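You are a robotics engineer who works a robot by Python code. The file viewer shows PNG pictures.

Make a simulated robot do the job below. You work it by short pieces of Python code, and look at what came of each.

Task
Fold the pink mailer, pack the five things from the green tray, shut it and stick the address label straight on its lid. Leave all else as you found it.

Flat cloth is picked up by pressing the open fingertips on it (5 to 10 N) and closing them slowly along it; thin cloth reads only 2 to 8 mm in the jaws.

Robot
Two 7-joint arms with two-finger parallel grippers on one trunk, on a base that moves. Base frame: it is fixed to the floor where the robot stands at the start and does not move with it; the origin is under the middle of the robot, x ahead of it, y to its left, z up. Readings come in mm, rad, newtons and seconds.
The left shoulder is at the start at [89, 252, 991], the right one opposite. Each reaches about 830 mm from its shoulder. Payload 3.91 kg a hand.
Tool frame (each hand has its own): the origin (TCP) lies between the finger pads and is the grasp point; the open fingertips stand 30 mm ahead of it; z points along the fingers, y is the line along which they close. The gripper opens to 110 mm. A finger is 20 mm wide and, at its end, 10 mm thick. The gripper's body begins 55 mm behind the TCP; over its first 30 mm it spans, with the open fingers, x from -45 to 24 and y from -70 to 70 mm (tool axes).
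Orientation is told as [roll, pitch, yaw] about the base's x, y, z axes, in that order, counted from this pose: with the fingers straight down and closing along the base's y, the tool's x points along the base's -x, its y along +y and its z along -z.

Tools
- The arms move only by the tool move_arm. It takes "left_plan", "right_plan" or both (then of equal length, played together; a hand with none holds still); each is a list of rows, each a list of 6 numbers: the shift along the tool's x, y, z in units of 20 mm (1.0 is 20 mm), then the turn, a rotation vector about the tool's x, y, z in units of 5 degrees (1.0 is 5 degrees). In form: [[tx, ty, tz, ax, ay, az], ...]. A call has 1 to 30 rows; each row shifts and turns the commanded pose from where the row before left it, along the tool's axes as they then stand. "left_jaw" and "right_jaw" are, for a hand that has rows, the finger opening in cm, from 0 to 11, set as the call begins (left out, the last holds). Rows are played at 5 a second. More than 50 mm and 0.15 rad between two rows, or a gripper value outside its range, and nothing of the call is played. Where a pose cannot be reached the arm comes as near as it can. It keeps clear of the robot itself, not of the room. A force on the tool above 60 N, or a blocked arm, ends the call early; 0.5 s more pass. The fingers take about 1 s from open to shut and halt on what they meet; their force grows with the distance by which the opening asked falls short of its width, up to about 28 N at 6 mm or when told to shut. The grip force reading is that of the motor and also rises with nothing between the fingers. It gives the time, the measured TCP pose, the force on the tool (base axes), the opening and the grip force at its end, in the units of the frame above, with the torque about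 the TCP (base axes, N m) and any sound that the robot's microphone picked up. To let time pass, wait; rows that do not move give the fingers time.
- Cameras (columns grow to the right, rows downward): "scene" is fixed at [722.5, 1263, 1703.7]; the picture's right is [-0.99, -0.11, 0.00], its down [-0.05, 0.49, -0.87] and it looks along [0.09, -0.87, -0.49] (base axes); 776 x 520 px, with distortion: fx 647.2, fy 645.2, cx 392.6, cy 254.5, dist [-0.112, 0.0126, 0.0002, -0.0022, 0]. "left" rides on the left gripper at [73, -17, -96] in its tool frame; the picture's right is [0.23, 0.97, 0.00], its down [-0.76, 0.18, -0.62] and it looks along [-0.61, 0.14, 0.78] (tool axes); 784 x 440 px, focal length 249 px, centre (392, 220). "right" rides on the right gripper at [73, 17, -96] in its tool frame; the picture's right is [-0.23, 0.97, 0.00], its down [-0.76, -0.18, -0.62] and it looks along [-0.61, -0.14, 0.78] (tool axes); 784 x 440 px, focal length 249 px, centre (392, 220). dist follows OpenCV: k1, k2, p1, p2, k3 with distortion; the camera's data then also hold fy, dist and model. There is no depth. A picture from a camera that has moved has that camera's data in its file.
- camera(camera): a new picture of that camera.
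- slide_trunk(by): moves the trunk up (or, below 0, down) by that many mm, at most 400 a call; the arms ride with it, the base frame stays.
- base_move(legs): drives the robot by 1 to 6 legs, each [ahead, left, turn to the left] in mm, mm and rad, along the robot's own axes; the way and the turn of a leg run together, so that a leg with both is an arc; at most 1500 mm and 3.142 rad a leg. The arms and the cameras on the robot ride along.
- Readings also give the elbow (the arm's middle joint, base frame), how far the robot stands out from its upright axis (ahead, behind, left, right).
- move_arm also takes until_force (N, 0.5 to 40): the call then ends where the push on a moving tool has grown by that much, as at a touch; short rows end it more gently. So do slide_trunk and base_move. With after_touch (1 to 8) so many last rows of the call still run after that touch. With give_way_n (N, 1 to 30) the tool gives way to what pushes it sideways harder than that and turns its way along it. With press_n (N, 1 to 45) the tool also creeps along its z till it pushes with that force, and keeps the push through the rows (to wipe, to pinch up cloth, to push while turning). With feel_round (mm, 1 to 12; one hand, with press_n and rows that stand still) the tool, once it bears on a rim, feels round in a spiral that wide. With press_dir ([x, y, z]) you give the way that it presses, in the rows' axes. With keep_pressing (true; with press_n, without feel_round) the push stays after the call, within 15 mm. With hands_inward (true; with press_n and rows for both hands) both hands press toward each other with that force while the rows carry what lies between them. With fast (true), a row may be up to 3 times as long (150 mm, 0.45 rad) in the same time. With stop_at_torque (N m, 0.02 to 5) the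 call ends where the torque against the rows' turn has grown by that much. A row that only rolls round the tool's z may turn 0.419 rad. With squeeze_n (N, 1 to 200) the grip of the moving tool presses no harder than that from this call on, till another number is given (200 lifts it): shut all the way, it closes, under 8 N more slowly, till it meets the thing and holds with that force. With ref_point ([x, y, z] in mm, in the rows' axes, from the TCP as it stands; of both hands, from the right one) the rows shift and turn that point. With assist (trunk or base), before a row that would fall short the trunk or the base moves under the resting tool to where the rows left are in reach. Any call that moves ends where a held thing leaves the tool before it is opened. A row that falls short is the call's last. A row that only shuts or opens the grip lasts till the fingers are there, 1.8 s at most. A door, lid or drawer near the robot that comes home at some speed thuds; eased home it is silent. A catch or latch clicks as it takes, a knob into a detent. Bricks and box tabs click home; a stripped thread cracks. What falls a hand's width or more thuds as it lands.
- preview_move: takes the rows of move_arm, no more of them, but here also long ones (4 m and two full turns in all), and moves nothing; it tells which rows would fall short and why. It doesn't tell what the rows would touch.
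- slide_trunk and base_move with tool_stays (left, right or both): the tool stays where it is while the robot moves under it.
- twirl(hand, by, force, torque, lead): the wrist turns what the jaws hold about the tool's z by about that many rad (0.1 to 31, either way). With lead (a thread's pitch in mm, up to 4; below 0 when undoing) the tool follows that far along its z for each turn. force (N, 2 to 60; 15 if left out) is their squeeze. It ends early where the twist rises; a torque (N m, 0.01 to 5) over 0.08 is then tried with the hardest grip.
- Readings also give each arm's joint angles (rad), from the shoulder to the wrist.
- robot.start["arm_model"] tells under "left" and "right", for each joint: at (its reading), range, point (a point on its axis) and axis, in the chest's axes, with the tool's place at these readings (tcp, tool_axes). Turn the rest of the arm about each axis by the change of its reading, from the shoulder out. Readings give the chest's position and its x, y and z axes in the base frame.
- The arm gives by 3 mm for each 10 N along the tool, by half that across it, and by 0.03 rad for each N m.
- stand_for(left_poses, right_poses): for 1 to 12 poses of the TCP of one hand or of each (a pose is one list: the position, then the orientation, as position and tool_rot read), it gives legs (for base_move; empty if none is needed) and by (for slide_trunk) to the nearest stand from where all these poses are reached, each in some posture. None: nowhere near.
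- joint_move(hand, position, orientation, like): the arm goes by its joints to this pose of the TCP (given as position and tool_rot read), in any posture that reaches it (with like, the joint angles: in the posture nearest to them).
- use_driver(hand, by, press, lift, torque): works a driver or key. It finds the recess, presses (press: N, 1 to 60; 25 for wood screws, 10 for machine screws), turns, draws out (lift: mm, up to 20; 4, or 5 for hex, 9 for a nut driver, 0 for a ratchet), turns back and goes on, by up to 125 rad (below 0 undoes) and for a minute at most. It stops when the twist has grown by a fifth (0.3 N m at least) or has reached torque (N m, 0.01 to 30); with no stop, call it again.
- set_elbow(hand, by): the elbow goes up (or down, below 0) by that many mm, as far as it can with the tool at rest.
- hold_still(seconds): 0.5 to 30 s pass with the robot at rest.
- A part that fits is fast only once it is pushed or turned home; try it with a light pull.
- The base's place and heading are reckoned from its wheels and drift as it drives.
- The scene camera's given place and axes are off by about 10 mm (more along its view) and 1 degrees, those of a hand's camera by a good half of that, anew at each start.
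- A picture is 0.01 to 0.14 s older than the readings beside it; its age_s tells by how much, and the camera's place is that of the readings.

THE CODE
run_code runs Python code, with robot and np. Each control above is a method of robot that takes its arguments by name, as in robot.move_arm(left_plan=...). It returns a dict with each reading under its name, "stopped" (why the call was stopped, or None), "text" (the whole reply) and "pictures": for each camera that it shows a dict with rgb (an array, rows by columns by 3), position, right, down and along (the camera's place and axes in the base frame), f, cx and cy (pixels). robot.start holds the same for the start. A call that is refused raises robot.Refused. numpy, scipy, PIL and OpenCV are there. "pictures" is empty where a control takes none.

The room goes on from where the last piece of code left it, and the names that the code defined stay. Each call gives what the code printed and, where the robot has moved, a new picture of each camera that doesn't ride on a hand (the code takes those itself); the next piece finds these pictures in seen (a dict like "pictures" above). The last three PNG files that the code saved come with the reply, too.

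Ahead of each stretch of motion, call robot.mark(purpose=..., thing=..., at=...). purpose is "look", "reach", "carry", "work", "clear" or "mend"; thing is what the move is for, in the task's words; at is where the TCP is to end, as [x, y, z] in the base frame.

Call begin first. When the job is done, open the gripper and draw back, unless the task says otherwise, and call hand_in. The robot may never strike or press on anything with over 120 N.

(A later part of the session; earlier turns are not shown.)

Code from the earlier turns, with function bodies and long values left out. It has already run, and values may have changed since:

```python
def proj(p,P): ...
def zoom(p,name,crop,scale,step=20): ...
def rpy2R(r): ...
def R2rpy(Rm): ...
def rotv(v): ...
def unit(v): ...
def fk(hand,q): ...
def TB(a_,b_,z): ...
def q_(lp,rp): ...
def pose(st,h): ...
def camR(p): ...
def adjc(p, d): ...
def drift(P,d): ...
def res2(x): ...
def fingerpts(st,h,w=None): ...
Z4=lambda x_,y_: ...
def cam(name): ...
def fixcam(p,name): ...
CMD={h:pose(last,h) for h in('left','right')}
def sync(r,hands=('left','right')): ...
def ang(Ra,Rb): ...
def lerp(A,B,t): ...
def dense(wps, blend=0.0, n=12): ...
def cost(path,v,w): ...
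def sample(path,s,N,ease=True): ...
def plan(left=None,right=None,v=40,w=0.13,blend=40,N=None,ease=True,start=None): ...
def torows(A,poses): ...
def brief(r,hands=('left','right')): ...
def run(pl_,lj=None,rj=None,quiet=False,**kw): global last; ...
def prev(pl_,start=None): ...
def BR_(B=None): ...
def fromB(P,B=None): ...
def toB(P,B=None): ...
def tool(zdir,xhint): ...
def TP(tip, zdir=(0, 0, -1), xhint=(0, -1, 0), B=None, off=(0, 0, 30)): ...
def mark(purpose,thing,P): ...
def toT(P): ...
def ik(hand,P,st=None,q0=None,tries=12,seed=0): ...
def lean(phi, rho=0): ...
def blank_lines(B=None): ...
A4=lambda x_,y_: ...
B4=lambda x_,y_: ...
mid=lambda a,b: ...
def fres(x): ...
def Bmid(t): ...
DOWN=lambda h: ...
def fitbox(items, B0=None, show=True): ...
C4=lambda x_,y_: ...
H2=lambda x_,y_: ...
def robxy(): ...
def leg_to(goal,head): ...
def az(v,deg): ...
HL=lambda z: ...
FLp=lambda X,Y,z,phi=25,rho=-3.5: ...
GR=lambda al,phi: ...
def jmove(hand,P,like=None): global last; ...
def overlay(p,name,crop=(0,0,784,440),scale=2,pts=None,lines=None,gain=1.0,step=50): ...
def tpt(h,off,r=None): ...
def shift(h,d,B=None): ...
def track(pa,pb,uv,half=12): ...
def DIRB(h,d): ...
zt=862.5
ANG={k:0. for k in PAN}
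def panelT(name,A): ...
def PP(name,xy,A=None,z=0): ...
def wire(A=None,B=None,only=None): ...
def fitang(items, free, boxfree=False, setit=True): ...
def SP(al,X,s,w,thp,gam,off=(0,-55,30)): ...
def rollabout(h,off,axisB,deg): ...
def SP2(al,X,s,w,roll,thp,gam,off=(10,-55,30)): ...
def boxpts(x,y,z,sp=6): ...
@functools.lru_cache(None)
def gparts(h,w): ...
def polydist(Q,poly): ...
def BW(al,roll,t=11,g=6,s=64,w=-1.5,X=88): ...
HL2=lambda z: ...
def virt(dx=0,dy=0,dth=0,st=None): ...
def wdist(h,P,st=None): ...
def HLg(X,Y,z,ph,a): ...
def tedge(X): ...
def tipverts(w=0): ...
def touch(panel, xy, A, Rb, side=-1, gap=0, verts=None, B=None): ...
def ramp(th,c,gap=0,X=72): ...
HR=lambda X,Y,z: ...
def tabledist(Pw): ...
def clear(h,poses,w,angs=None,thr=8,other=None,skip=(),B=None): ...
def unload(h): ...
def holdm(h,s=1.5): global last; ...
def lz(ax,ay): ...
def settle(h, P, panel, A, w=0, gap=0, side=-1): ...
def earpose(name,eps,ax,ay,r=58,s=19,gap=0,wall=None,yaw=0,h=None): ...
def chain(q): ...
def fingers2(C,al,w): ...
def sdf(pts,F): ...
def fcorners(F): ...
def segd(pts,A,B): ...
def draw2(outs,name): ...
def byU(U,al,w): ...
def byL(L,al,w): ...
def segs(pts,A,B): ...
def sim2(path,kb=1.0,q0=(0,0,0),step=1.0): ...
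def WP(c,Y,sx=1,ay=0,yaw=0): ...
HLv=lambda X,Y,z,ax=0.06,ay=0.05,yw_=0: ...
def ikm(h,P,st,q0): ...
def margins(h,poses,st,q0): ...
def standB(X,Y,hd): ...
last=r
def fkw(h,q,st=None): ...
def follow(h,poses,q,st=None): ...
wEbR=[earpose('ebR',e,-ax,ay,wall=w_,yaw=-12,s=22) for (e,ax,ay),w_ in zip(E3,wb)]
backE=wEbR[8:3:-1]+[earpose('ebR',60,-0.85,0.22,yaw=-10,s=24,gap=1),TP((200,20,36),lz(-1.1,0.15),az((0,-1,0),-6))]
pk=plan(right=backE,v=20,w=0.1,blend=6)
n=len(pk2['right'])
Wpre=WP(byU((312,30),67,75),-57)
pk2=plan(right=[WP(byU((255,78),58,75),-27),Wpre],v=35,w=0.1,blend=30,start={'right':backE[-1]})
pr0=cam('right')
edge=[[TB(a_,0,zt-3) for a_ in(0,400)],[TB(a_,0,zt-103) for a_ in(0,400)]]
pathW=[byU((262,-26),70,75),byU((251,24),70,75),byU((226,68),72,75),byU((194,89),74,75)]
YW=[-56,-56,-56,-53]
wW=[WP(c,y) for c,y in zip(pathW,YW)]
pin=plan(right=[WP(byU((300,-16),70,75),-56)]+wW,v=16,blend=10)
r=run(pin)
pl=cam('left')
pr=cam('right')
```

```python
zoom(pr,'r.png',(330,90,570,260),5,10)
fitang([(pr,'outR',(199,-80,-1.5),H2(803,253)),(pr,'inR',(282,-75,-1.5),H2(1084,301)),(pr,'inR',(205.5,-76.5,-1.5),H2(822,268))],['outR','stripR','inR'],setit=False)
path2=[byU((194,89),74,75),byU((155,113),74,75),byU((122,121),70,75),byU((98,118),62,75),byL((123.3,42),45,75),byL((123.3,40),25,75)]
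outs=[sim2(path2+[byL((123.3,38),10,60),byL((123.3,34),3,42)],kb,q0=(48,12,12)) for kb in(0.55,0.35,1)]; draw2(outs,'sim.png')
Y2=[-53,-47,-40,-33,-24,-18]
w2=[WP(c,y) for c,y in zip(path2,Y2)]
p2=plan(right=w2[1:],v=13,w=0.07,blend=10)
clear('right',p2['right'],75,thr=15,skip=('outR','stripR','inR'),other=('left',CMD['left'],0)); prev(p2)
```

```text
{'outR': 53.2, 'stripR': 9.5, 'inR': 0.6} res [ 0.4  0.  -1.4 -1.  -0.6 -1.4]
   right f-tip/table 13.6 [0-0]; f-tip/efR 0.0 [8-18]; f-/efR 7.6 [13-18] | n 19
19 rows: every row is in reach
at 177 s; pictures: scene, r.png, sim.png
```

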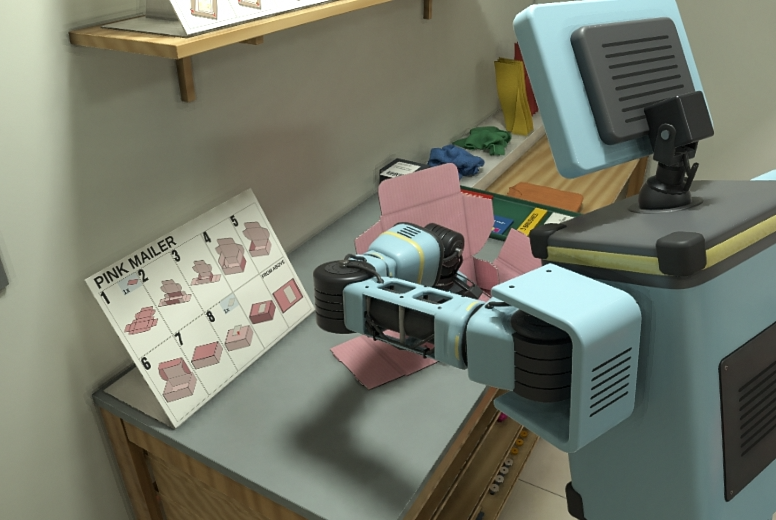

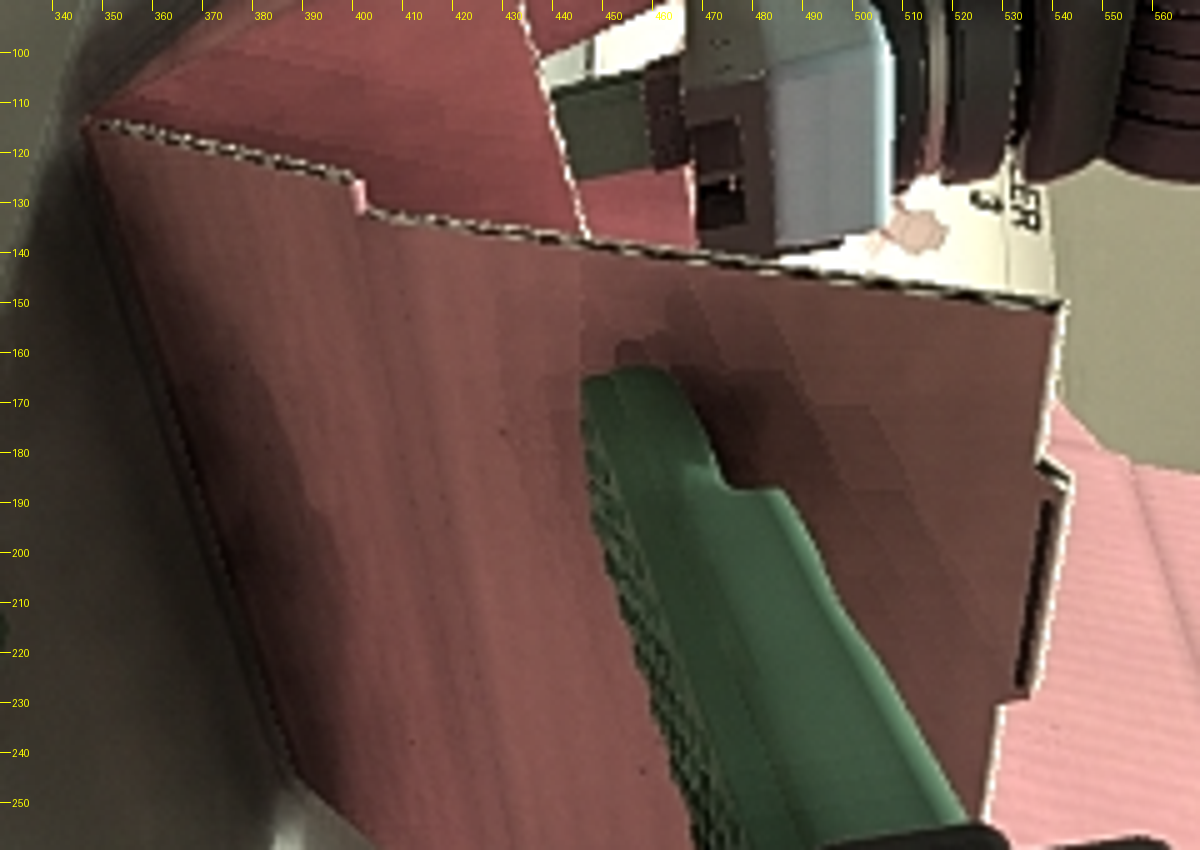

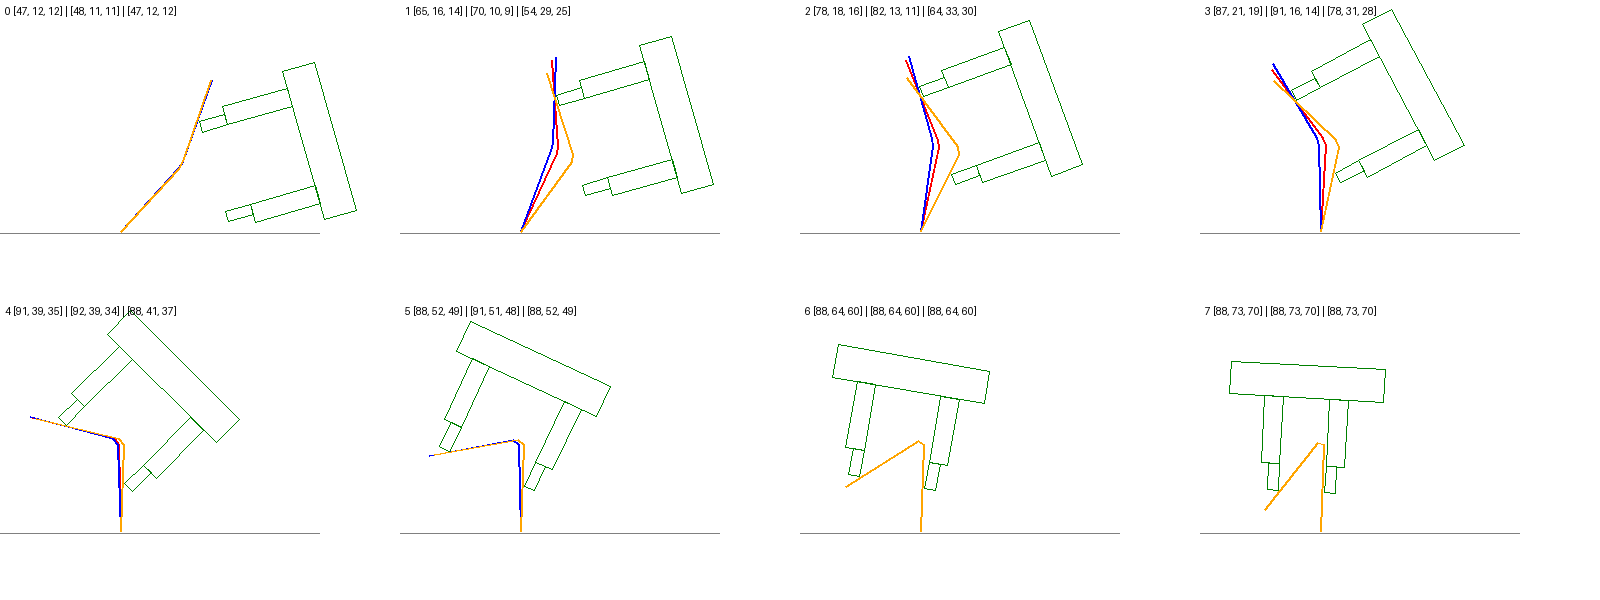

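```python
path2=[byU((172,117),74,85),byU((137,134),72,85),byU((108,138),68,85),byU((85.4,131),63,85),byU((68.6,112),50,85),byU((61.4,88),43,85)]
Y2=[-48,-41,-35,-30,-25,-20]
w2=[WP(c,y) for c,y in zip(path2,Y2)]
p2=plan(right=w2,v=12,w=0.07,blend=10)
clear('right',p2['right'],85,thr=12,skip=('outR','stripR','inR','efR'),other=('left',CMD['left'],0)); prev(p2)
mark('work','pink mailer: right side wall',w2[-1])
r=run(p2,rj=85)
ANG.update(outR=90,stripR=45,inR=40,efR=92,ebR=92)
pl=cam('left'); overlay(pl,'l.png',lines=wire())
pr=cam('right'); overlay(pr,'r.png',lines=wire())
```

```text
right f-tip/table 10.3 [0-0] | n 16
16 rows: every row is in reach
t 181.1 stopped: None
  left tip(box) [-63.4  -2.4  -0.6] err [0.4 0.3 0.1] 0.0 F(box) [-3.  -0.8 21.3] T [-0.19  0.08 -0.04] w 0.1 19.4
  right tip(box) [ 92.7 -21.2  62.7] err [ 0.3 -1.   3.5] 0.011 F(box) [ 0.6 -4.1  7.6] T [0.04 0.37 0.18] w 85.4 1.8
  > right joints allow a turn about the tool's z of: [2.269, -3.665]
at 181 s; pictures: scene, l.png, r.png
```

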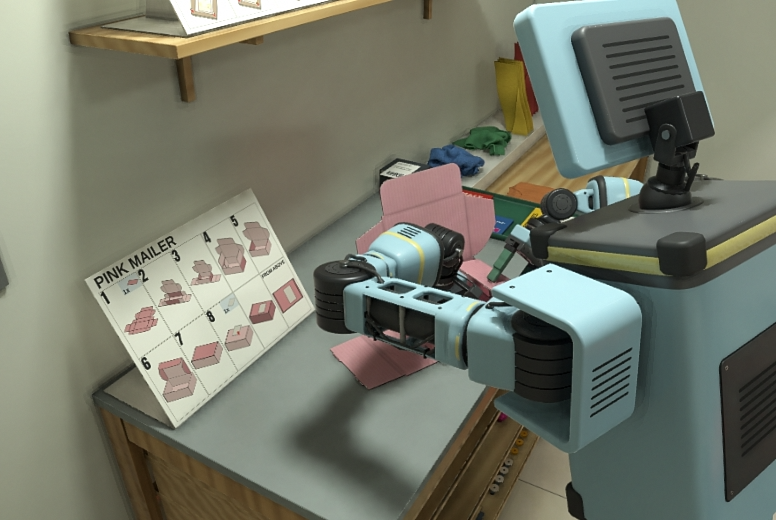

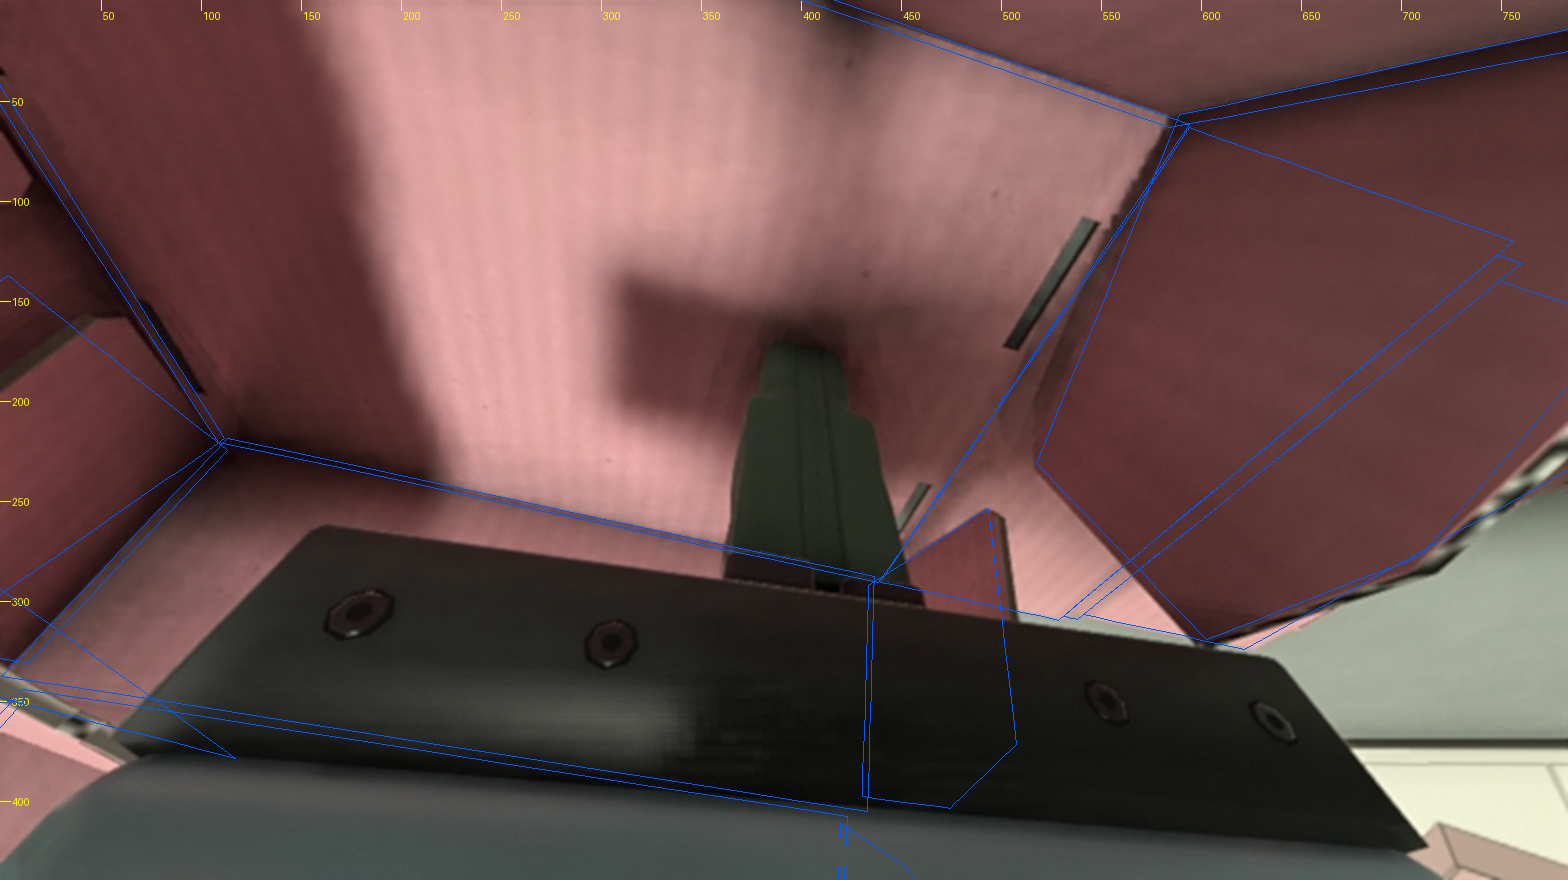

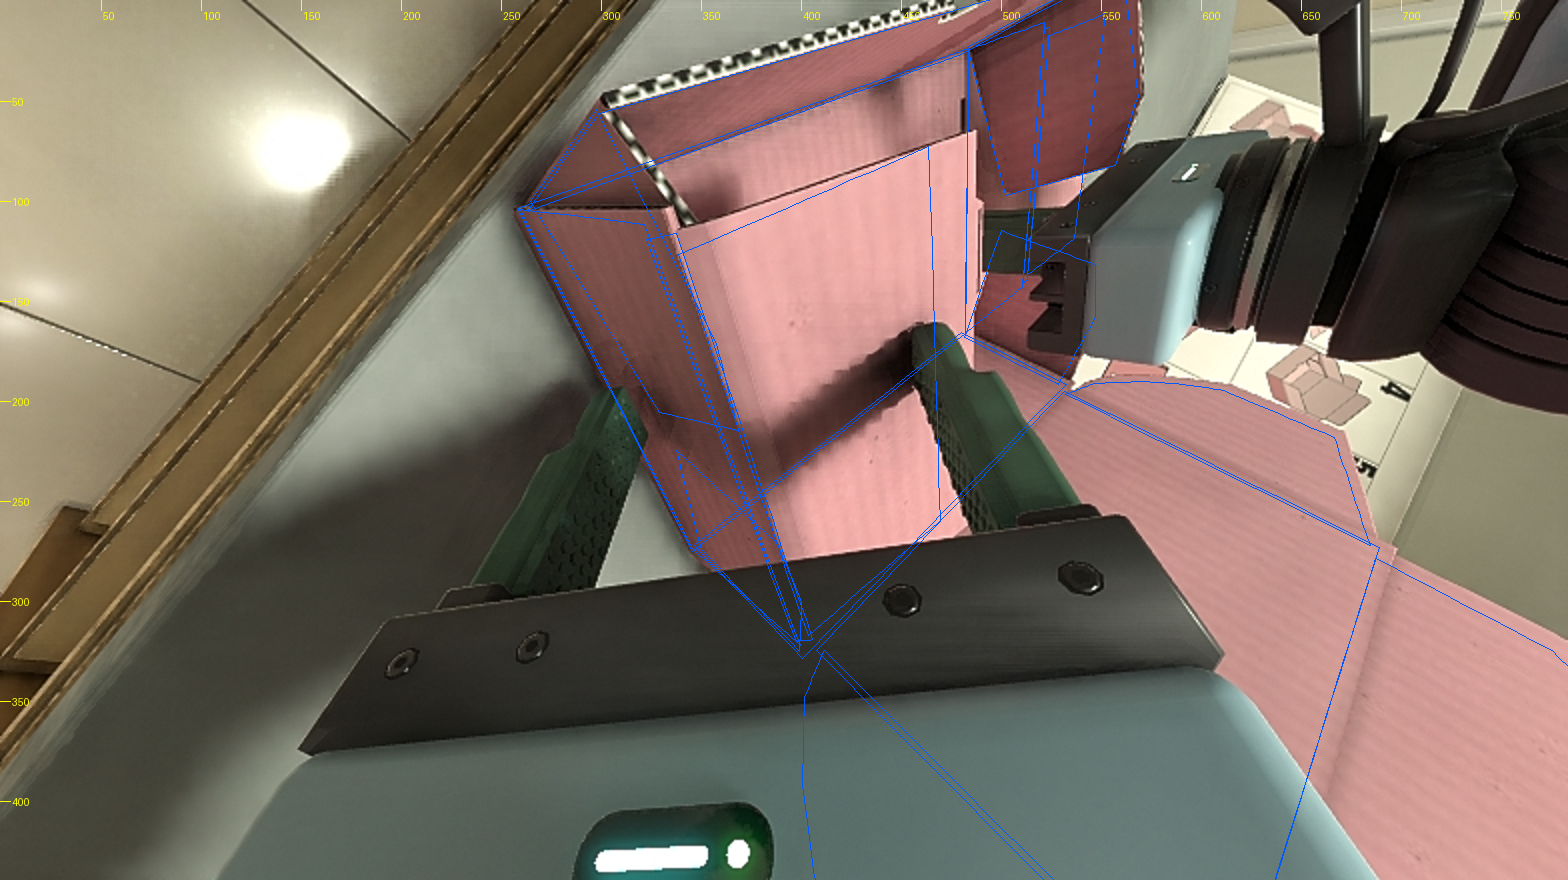

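```python
zoom(pr,'r.png',(250,30,510,180),5,10); zoom(pl,'l.png',(0,50,200,400),3,20)
fitang([(pr,'outR',(199,-80,-1.5),H2(668,208)),(pr,'inR',(282,-75,-3),H2(975,130)),(pr,'inR',(205.5,-76.5,-1.5),H2(697,224)),(pl,'ebR',(192.5,84,0),H2(128,318))],['outR','stripR','inR','ebR'],setit=False)
for e in (95,100,105,110,115):
    a_,b_=proj(pr,fromB([PP('efR',(117.5,-152.5,-1.5),{'efR':e}),PP('efR',(166.5,-152.5,-1.5),{'efR':e})])); print(e,(a_*2+1).round(),(b_*2+1).round(),((b_-a_)[0]/(b_-a_)[1]).round(2))
```

```text
{'outR': 95.4, 'stripR': 15.1, 'inR': 59.5, 'ebR': 108.1} res [ 0.3  2.9  0.   0.6  1.3  2.7  0.3 -1.9]
95 [589. 112.] [720. 341.] 0.57
100 [589. 112.] [733. 331.] 0.66
105 [589. 112.] [745. 319.] 0.75
110 [589. 112.] [755. 307.] 0.85
115 [589. 112.] [765. 293.] 0.97
at 181 s; pictures: r.png, l.png
```

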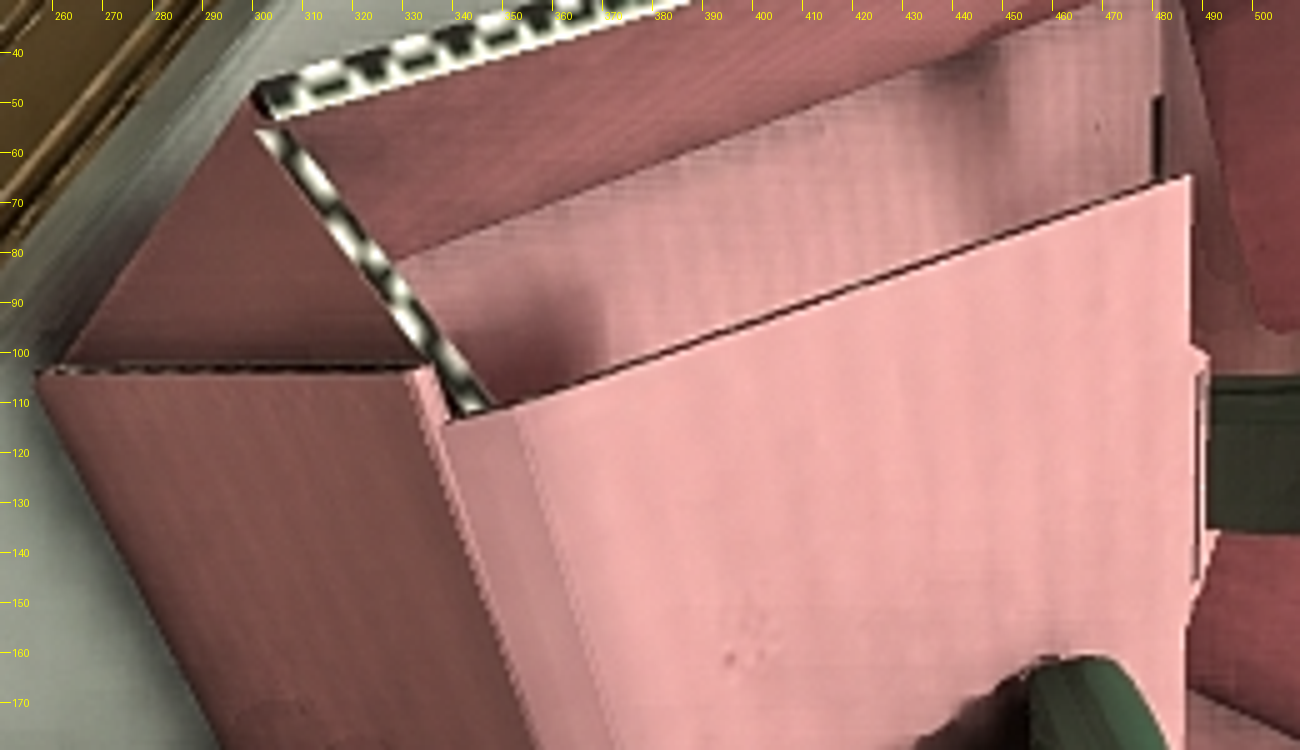

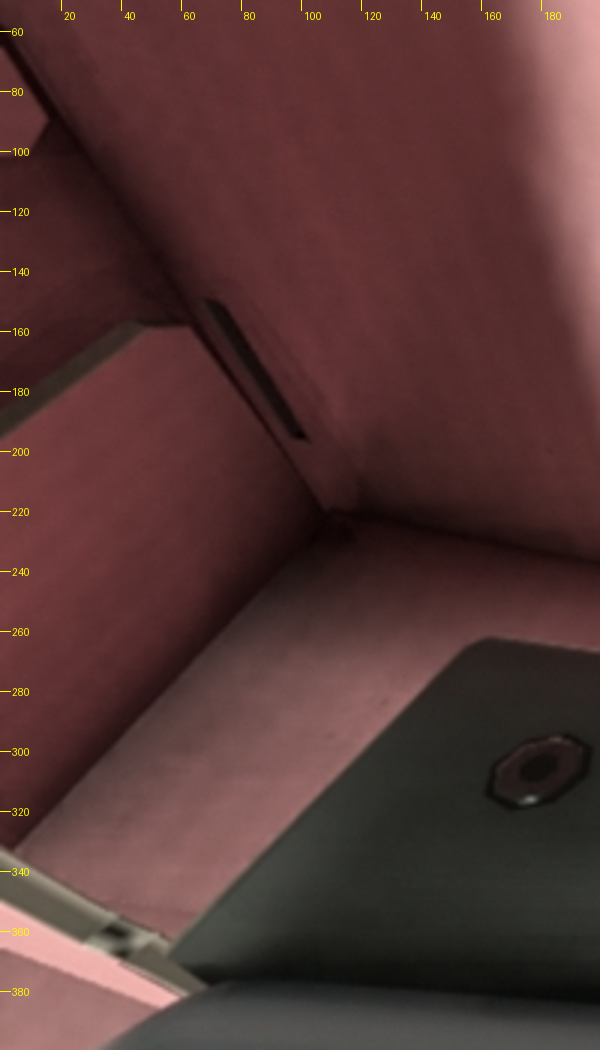

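```python
P1=WP(byU((72,95),44,85),-22.5)
mark('work','pink mailer: right side wall',P1)
r=run(plan(right=[P1],N=3,ease=False))
ANG.update(outR=88,stripR=62,inR=14,efR=92,ebR=92)
pl=cam('left'); overlay(pl,'l.png',lines=wire())
pr=cam('right'); overlay(pr,'r.png',(200,0,600,300),3.5,lines=wire())
```

```text
t 182.0 stopped: None
  left tip(box) [-63.   -2.3  -0.3] err [0.8 0.5 0.4] 0.002 F(box) [-2.1 -1.9 21.3] T [-0.22  0.12 -0.04] w 0.1 19.8
  right tip(box) [102.1 -21.2  65.6] err [-0.5  1.3  0.1] 0.002 F(box) [-0.   0.9  2.4] T [-0.01  0.13 -0.04] w 85.1 0.4
  > right joints allow a turn about the tool's z of: [2.967, -3.665]
at 182 s; pictures: scene, l.png, r.png
```

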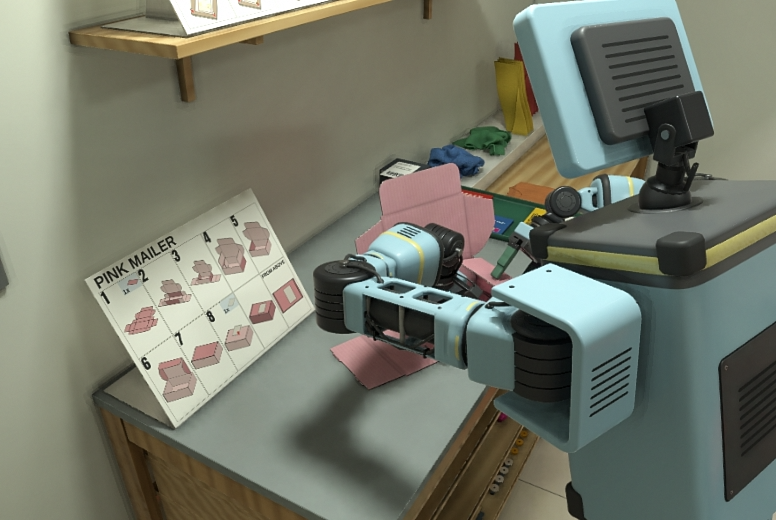

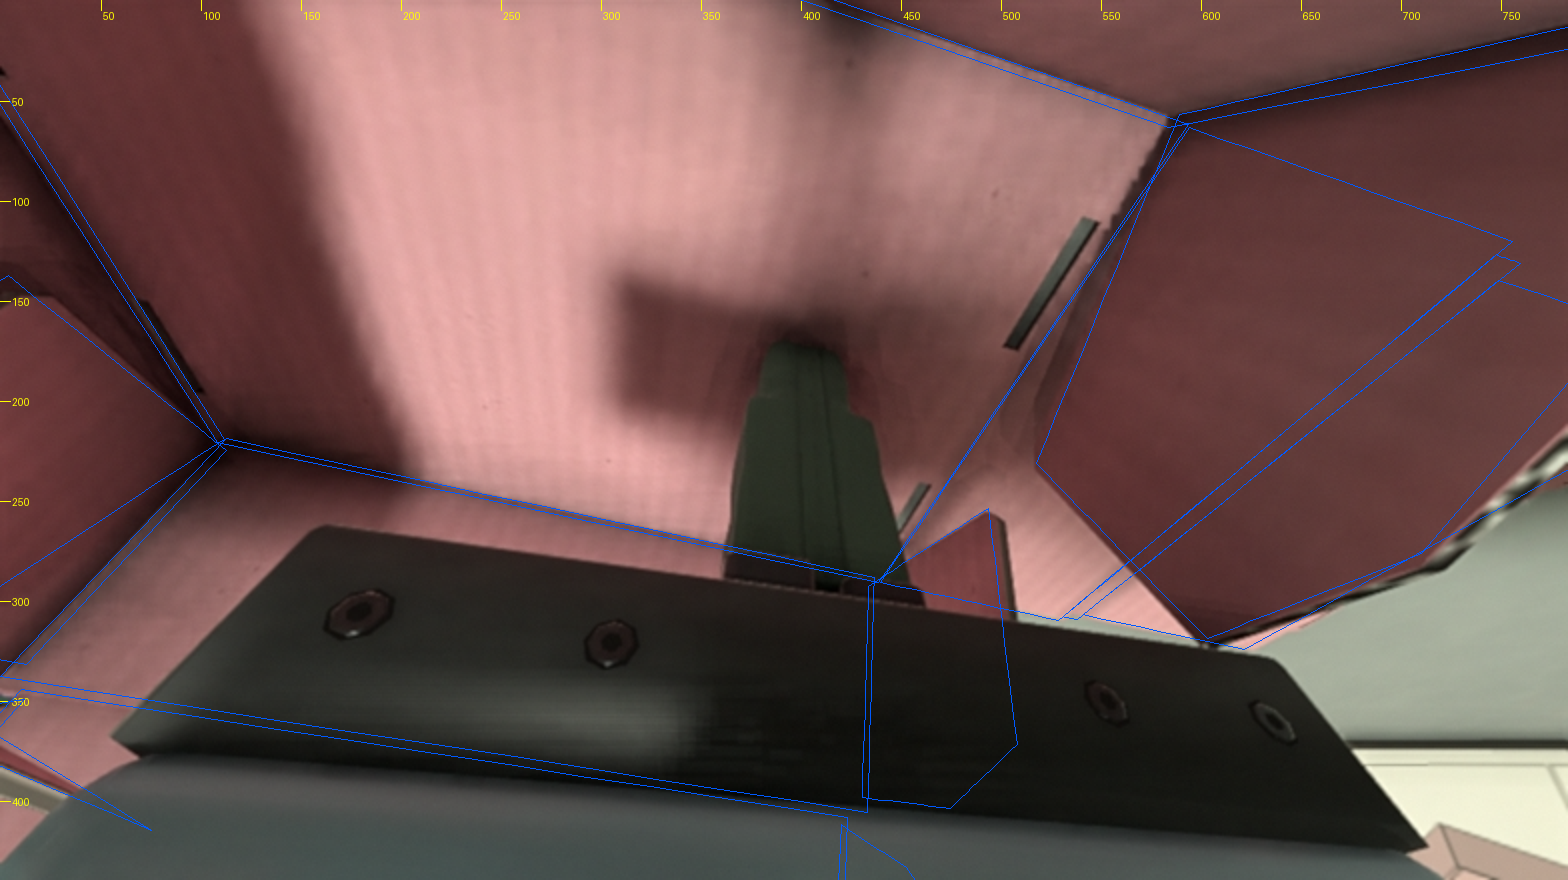

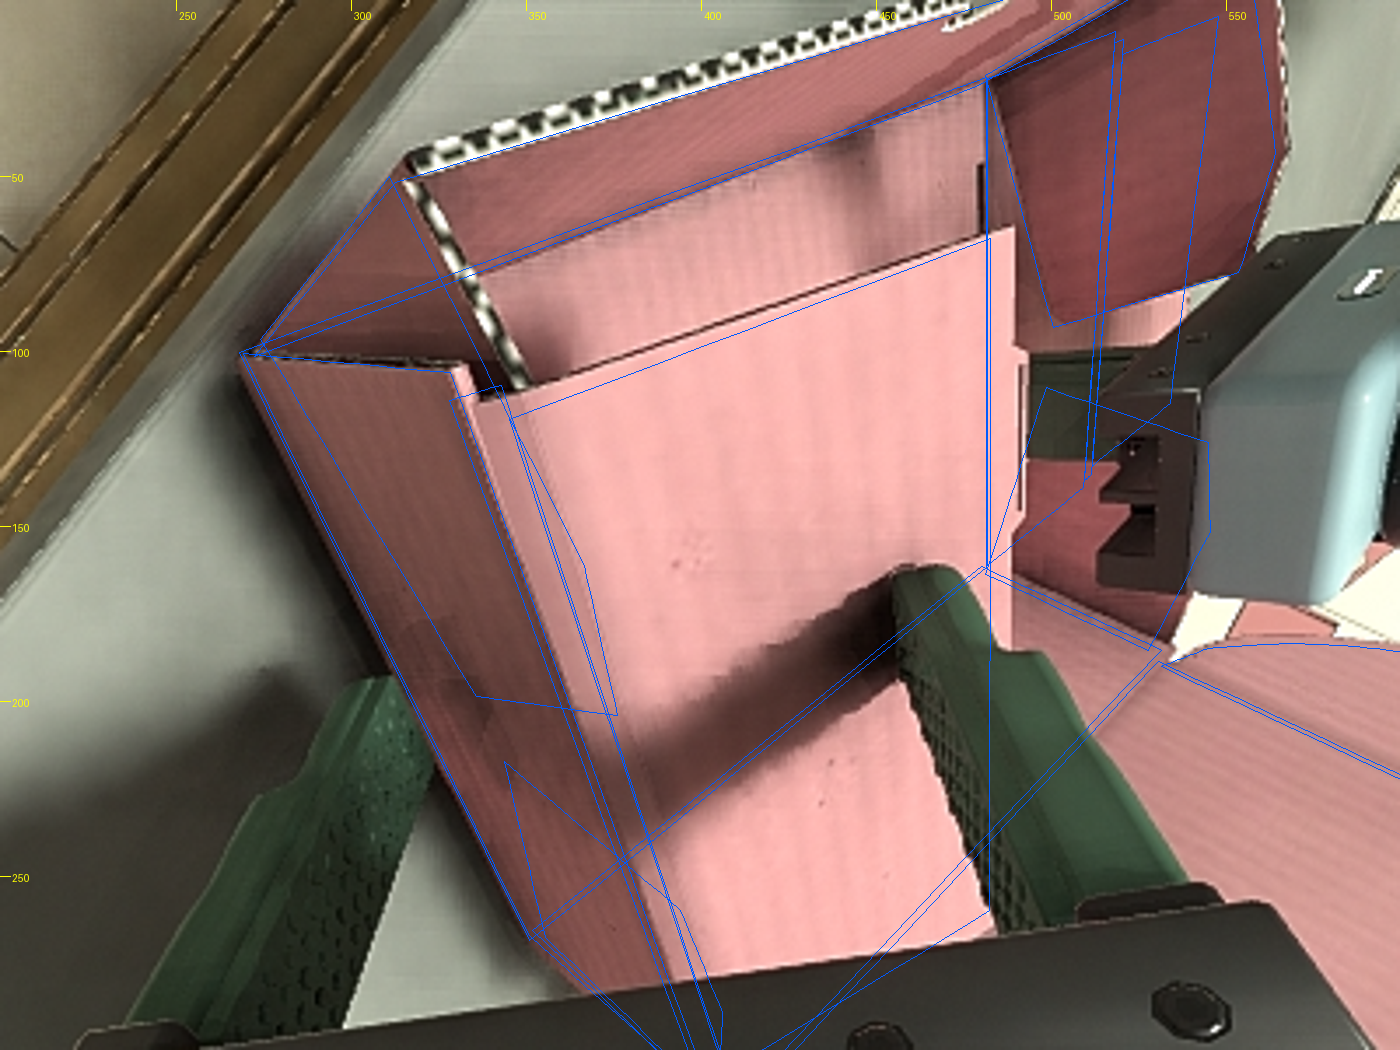

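```python
P2=WP(byU((72,72),30,72),-21.5); P3=WP(byU((79,50),12,54),-21.5)
mark('work','pink mailer: right side wall',P3)
r=run(plan(right=[P2],v=8,w=0.07,ease=False),rj=72)
pl0=cam('left'); pr0=cam('right')
if np.linalg.norm(r['right_contact_force'])<12:
    r=run(plan(right=[P3],v=8,w=0.08,ease=False),rj=54)
ANG.update(outR=88,stripR=75,inR=53,efR=92,ebR=92)
overlay(pr0,'r0.png',(200,0,600,300),3)
pl=cam('left'); overlay(pl,'l.png',(0,0,400,400),2.5)
pr=cam('right'); overlay(pr,'r.png',(200,0,600,300),3.5,lines=wire())
```

```text
t 183.1 stopped: None
  left tip(box) [-63.   -2.3  -0.3] err [0.7 0.3 0.4] 0.003 F(box) [-2.9 -1.4 23.4] T [-0.23  0.06 -0.07] w 0.1 19.1
  right tip(box) [ 99.4 -21.3  61.6] err [-3.  -0.   7.1] 0.033 F(box) [-6.  -0.8 18.3] T [-0.03  0.9   0.05] w 74.6 6.7
  > right joints allow a turn about the tool's z of: [2.094, -3.84]
at 183 s; pictures: scene, r0.png, l.png, r.png
```

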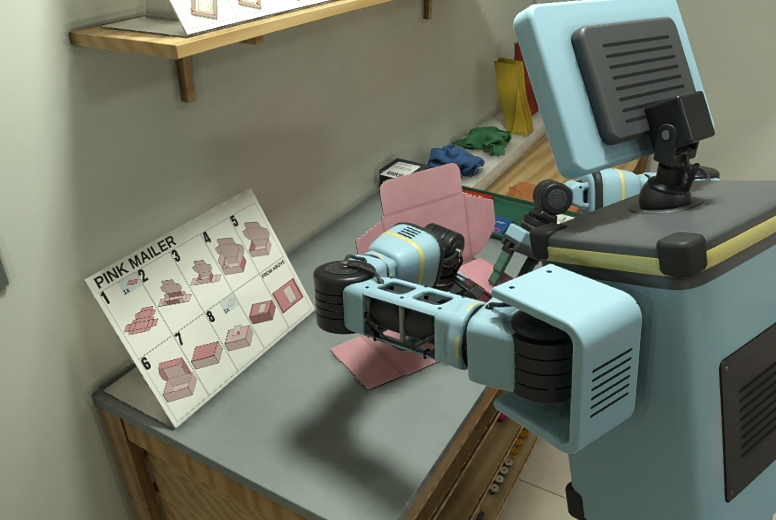

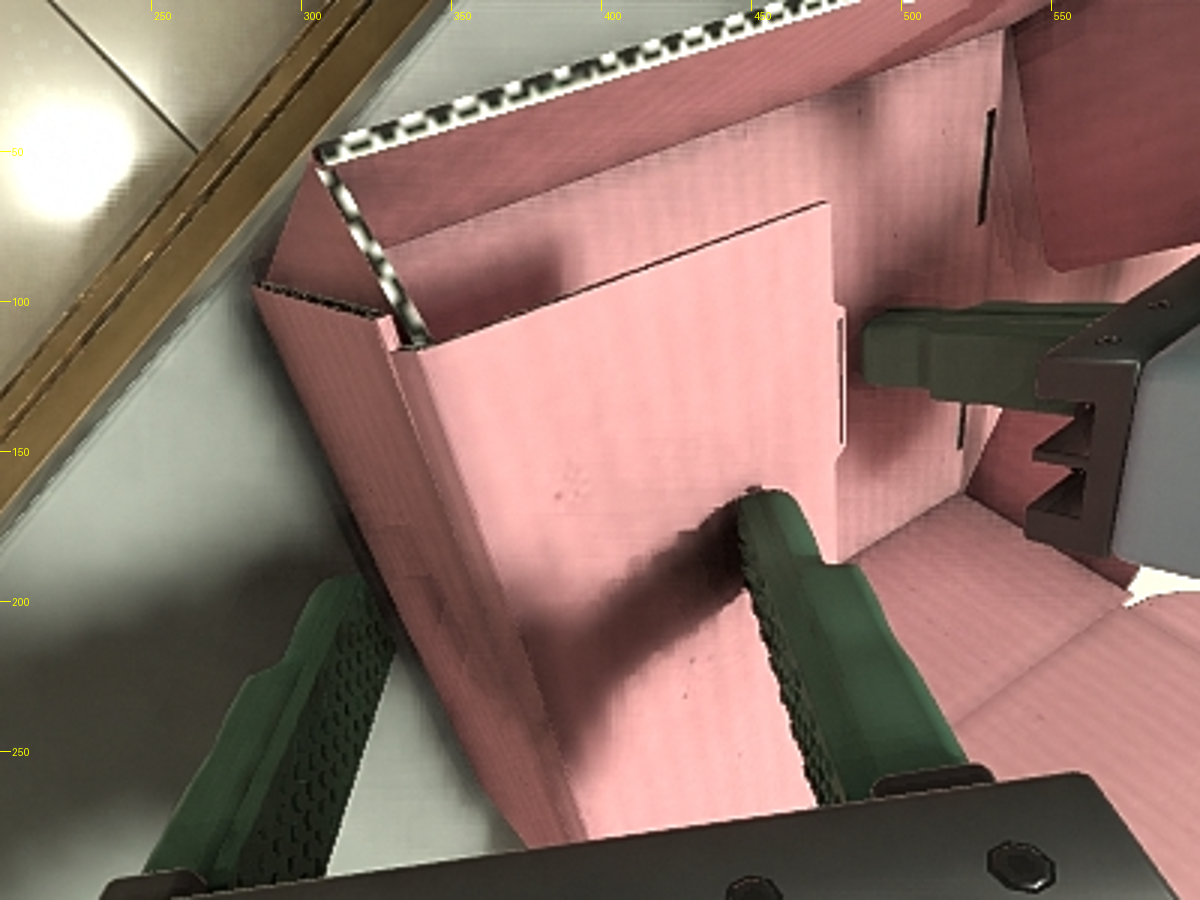

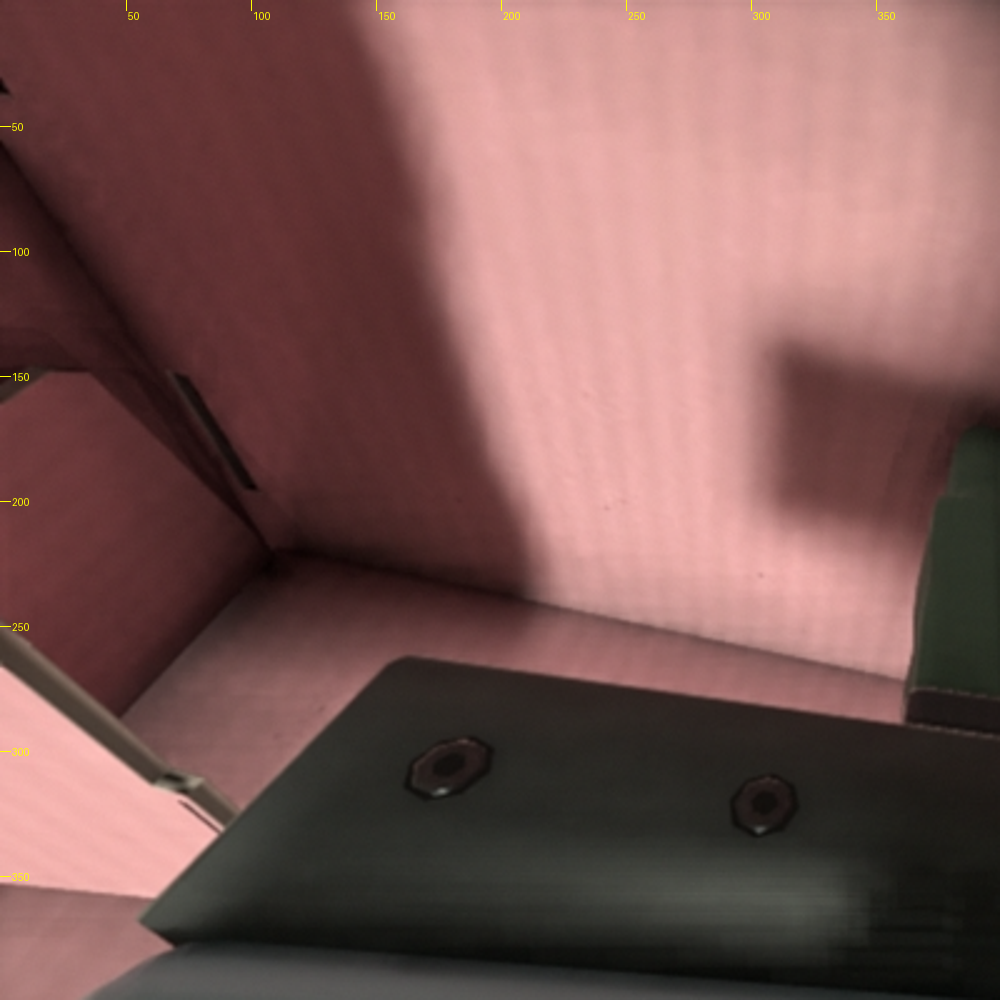

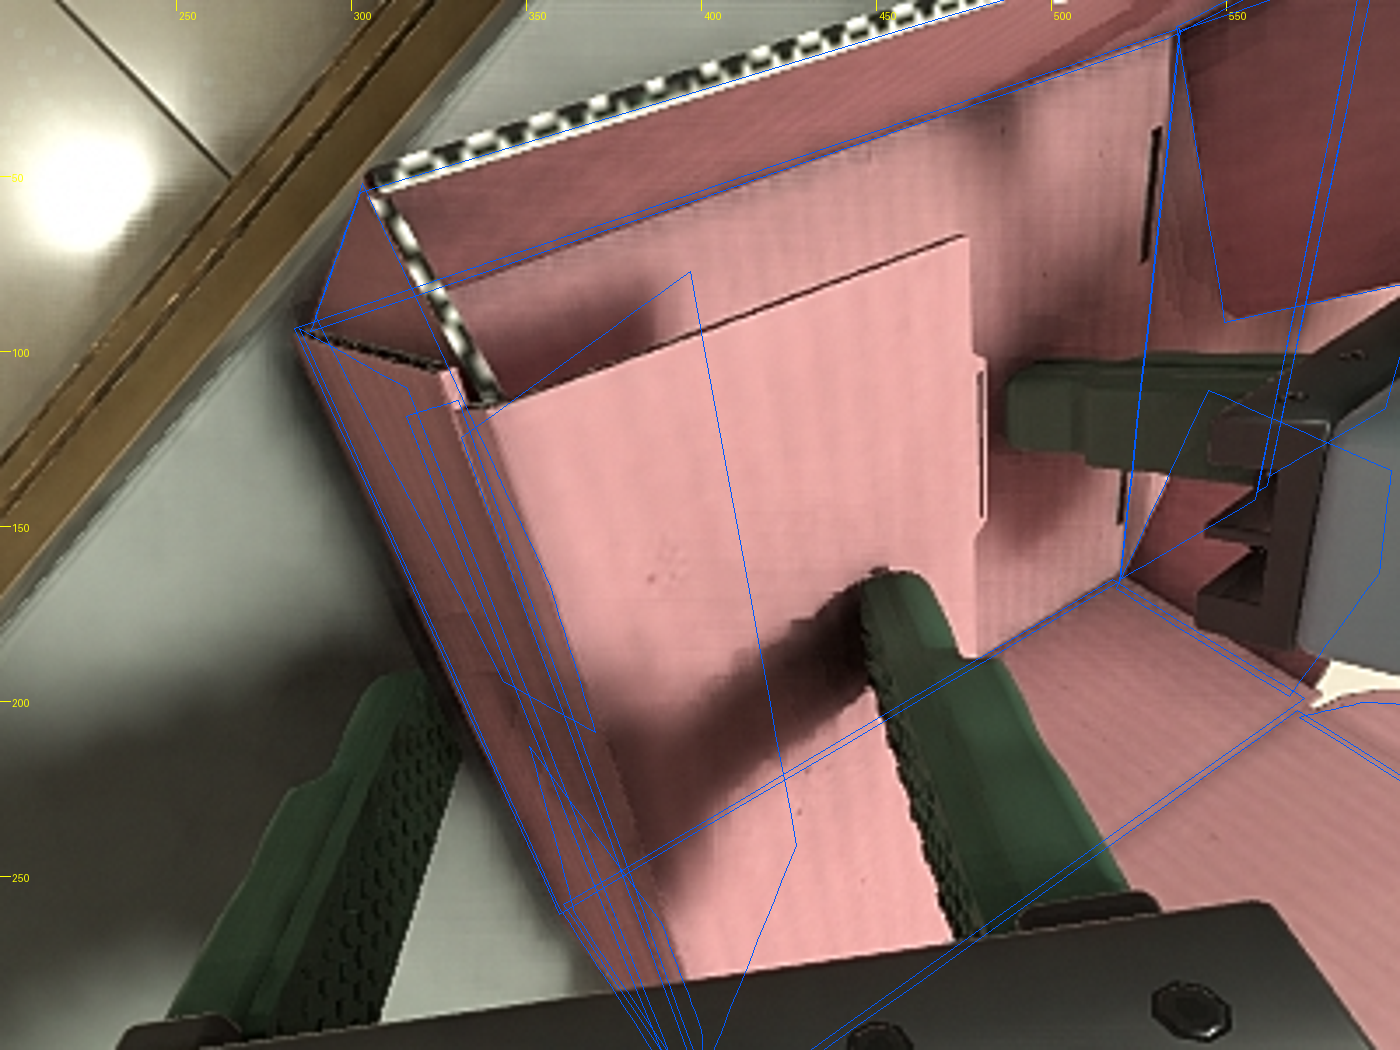

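```python
ANG.update(outR=88,stripR=58,inR=30,efR=96,ebR=96,front=75,back=75)
for k,pts in(('efL',[(-117.5,-152.5),(-166.5,-152.5),(-192.5,-140)]),('ebL',[(-117.5,152.5),(-166.5,152.5),(-192.5,140)])):
    print(k,[PP(k,(*q,-1.5)).round(1).tolist() for q in pts],[PP(k,(*q,-1.5),{'front':90,'back':90}).round(1).tolist() for q in pts])
HE=lambda X,Y,z,a=90:TP((X,Y,z),lz(0.0,0.0),az((0,-1,0),a))
Rr=shift('right',(-2.5,0,7))
unload('left')
wL=[TP((-63,-2,40),lz(0.05,0.04),az((0,-1,0),8)),HE(-85,0,98,50),HE(-121,0,97)]
p=plan(left=wL,right=[Rr],v=28,w=0.14,blend=25)
n=len(p['left']); print(n)
clear('left',p['left'],np.clip(22*(np.arange(n)-n+6),0,110),thr=12,other=('right',Rr,72)); prev(p)
clear('left',[HE(-121,0,71)],72,thr=20,angs=[{'front':90,'back':90}])
print(margins('left',p['left'][::3],last,last['left_joint angles']))
```

```text
efL [[-117.5, -99.1, 68.0], [-123.3, -52.1, 80.6], [-126.4, -24.0, 75.2]] [[-117.5, -80.5, 70.5], [-123.3, -31.8, 70.5], [-126.4, -6.0, 58.0]]
ebL [[-117.5, 99.1, 68.0], [-121.5, 52.0, 80.7], [-123.6, 23.7, 75.3]] [[-117.5, 80.5, 70.5], [-121.5, 31.7, 70.5], [-123.6, 5.7, 58.0]]
13
   left f+tip/table 6.9 [0-0]; f+tip/base 3.9 [0-0]; f-tip/table 7.5 [0-0]; f-tip/base 4.5 [0-0]; body/efL 7.7 [0-0]; body/ebL 11.2 [0-0] | n 13
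13 rows: every row is in reach
   left f+tip/efL 0.5 [0-0]; f-tip/ebL 0.5 [0-0]; body/lid 8.5 [0-0]; body/dustL 8.5 [0-0] | n 1
0.69j6 0.68j6 0.68j6 0.68j6 0.67j6
at 183 s; pictures: scene
```

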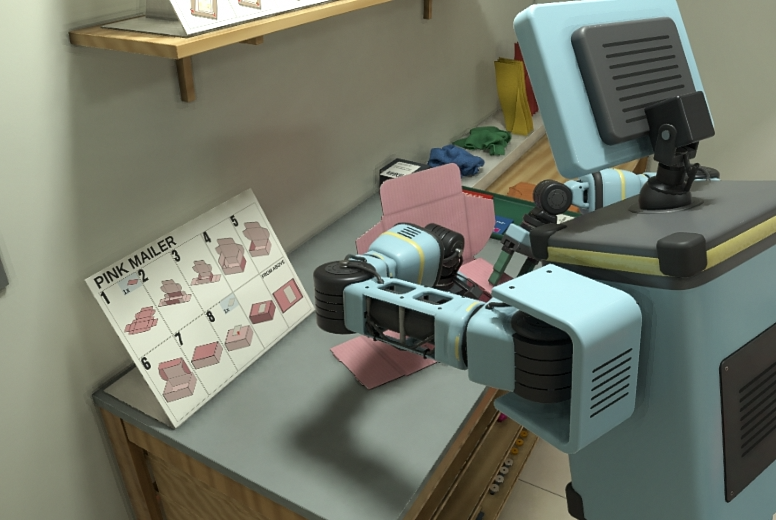

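```python
mark('mend','pink mailer: left ears, to stand the front and back walls upright',wL[-1])
r=run({'left':p['left'][:7],'right':plan(right=[Rr],N=2,ease=False)['right']+[Rr]*5})
r=run({'left':p['left'][7:]},lj=110)
pl=cam('left'); overlay(pl,'l.png',lines=wire())
pr=cam('right'); overlay(pr,'r.png',lines=wire())
```

```text
t 185.0 stopped: None
  left tip(box) [-87.5  -0.5  86. ] err [-2.5 -0.1 -3.5] 0.009 F(box) [ 0.4  0.6 -0.1] T [0.   0.   0.02] w 0.1 19.4
  right tip(box) [100.  -19.5  63.8] err [-0.5  2.   2.7] 0.008 F(box) [-2.1 -2.4  7.5] T [0.   0.38 0.08] w 72.9 2.5
  > left joints allow a turn about the tool's z of: [1.92, -4.014]
  > right joints allow a turn about the tool's z of: [2.094, -3.84]
t 186.5 stopped: None
  left tip(box) [-122.3   -0.8   93.9] err [-1.3 -0.6 -3.1] 0.008 F(box) [-0.4 -0.  -0.5] T [0.01 0.01 0.01] w 110.1 0.1
  right tip(box) [ 99.9 -19.4  63.3] err [-0.6  2.   2.2] 0.008 F(box) [-1.  -1.1  6.9] T [-0.02  0.33  0.05] w 72.9 2.7
  > left joints allow a turn about the tool's z of: [2.618, -3.316]
at 187 s; pictures: scene, l.png, r.png
```

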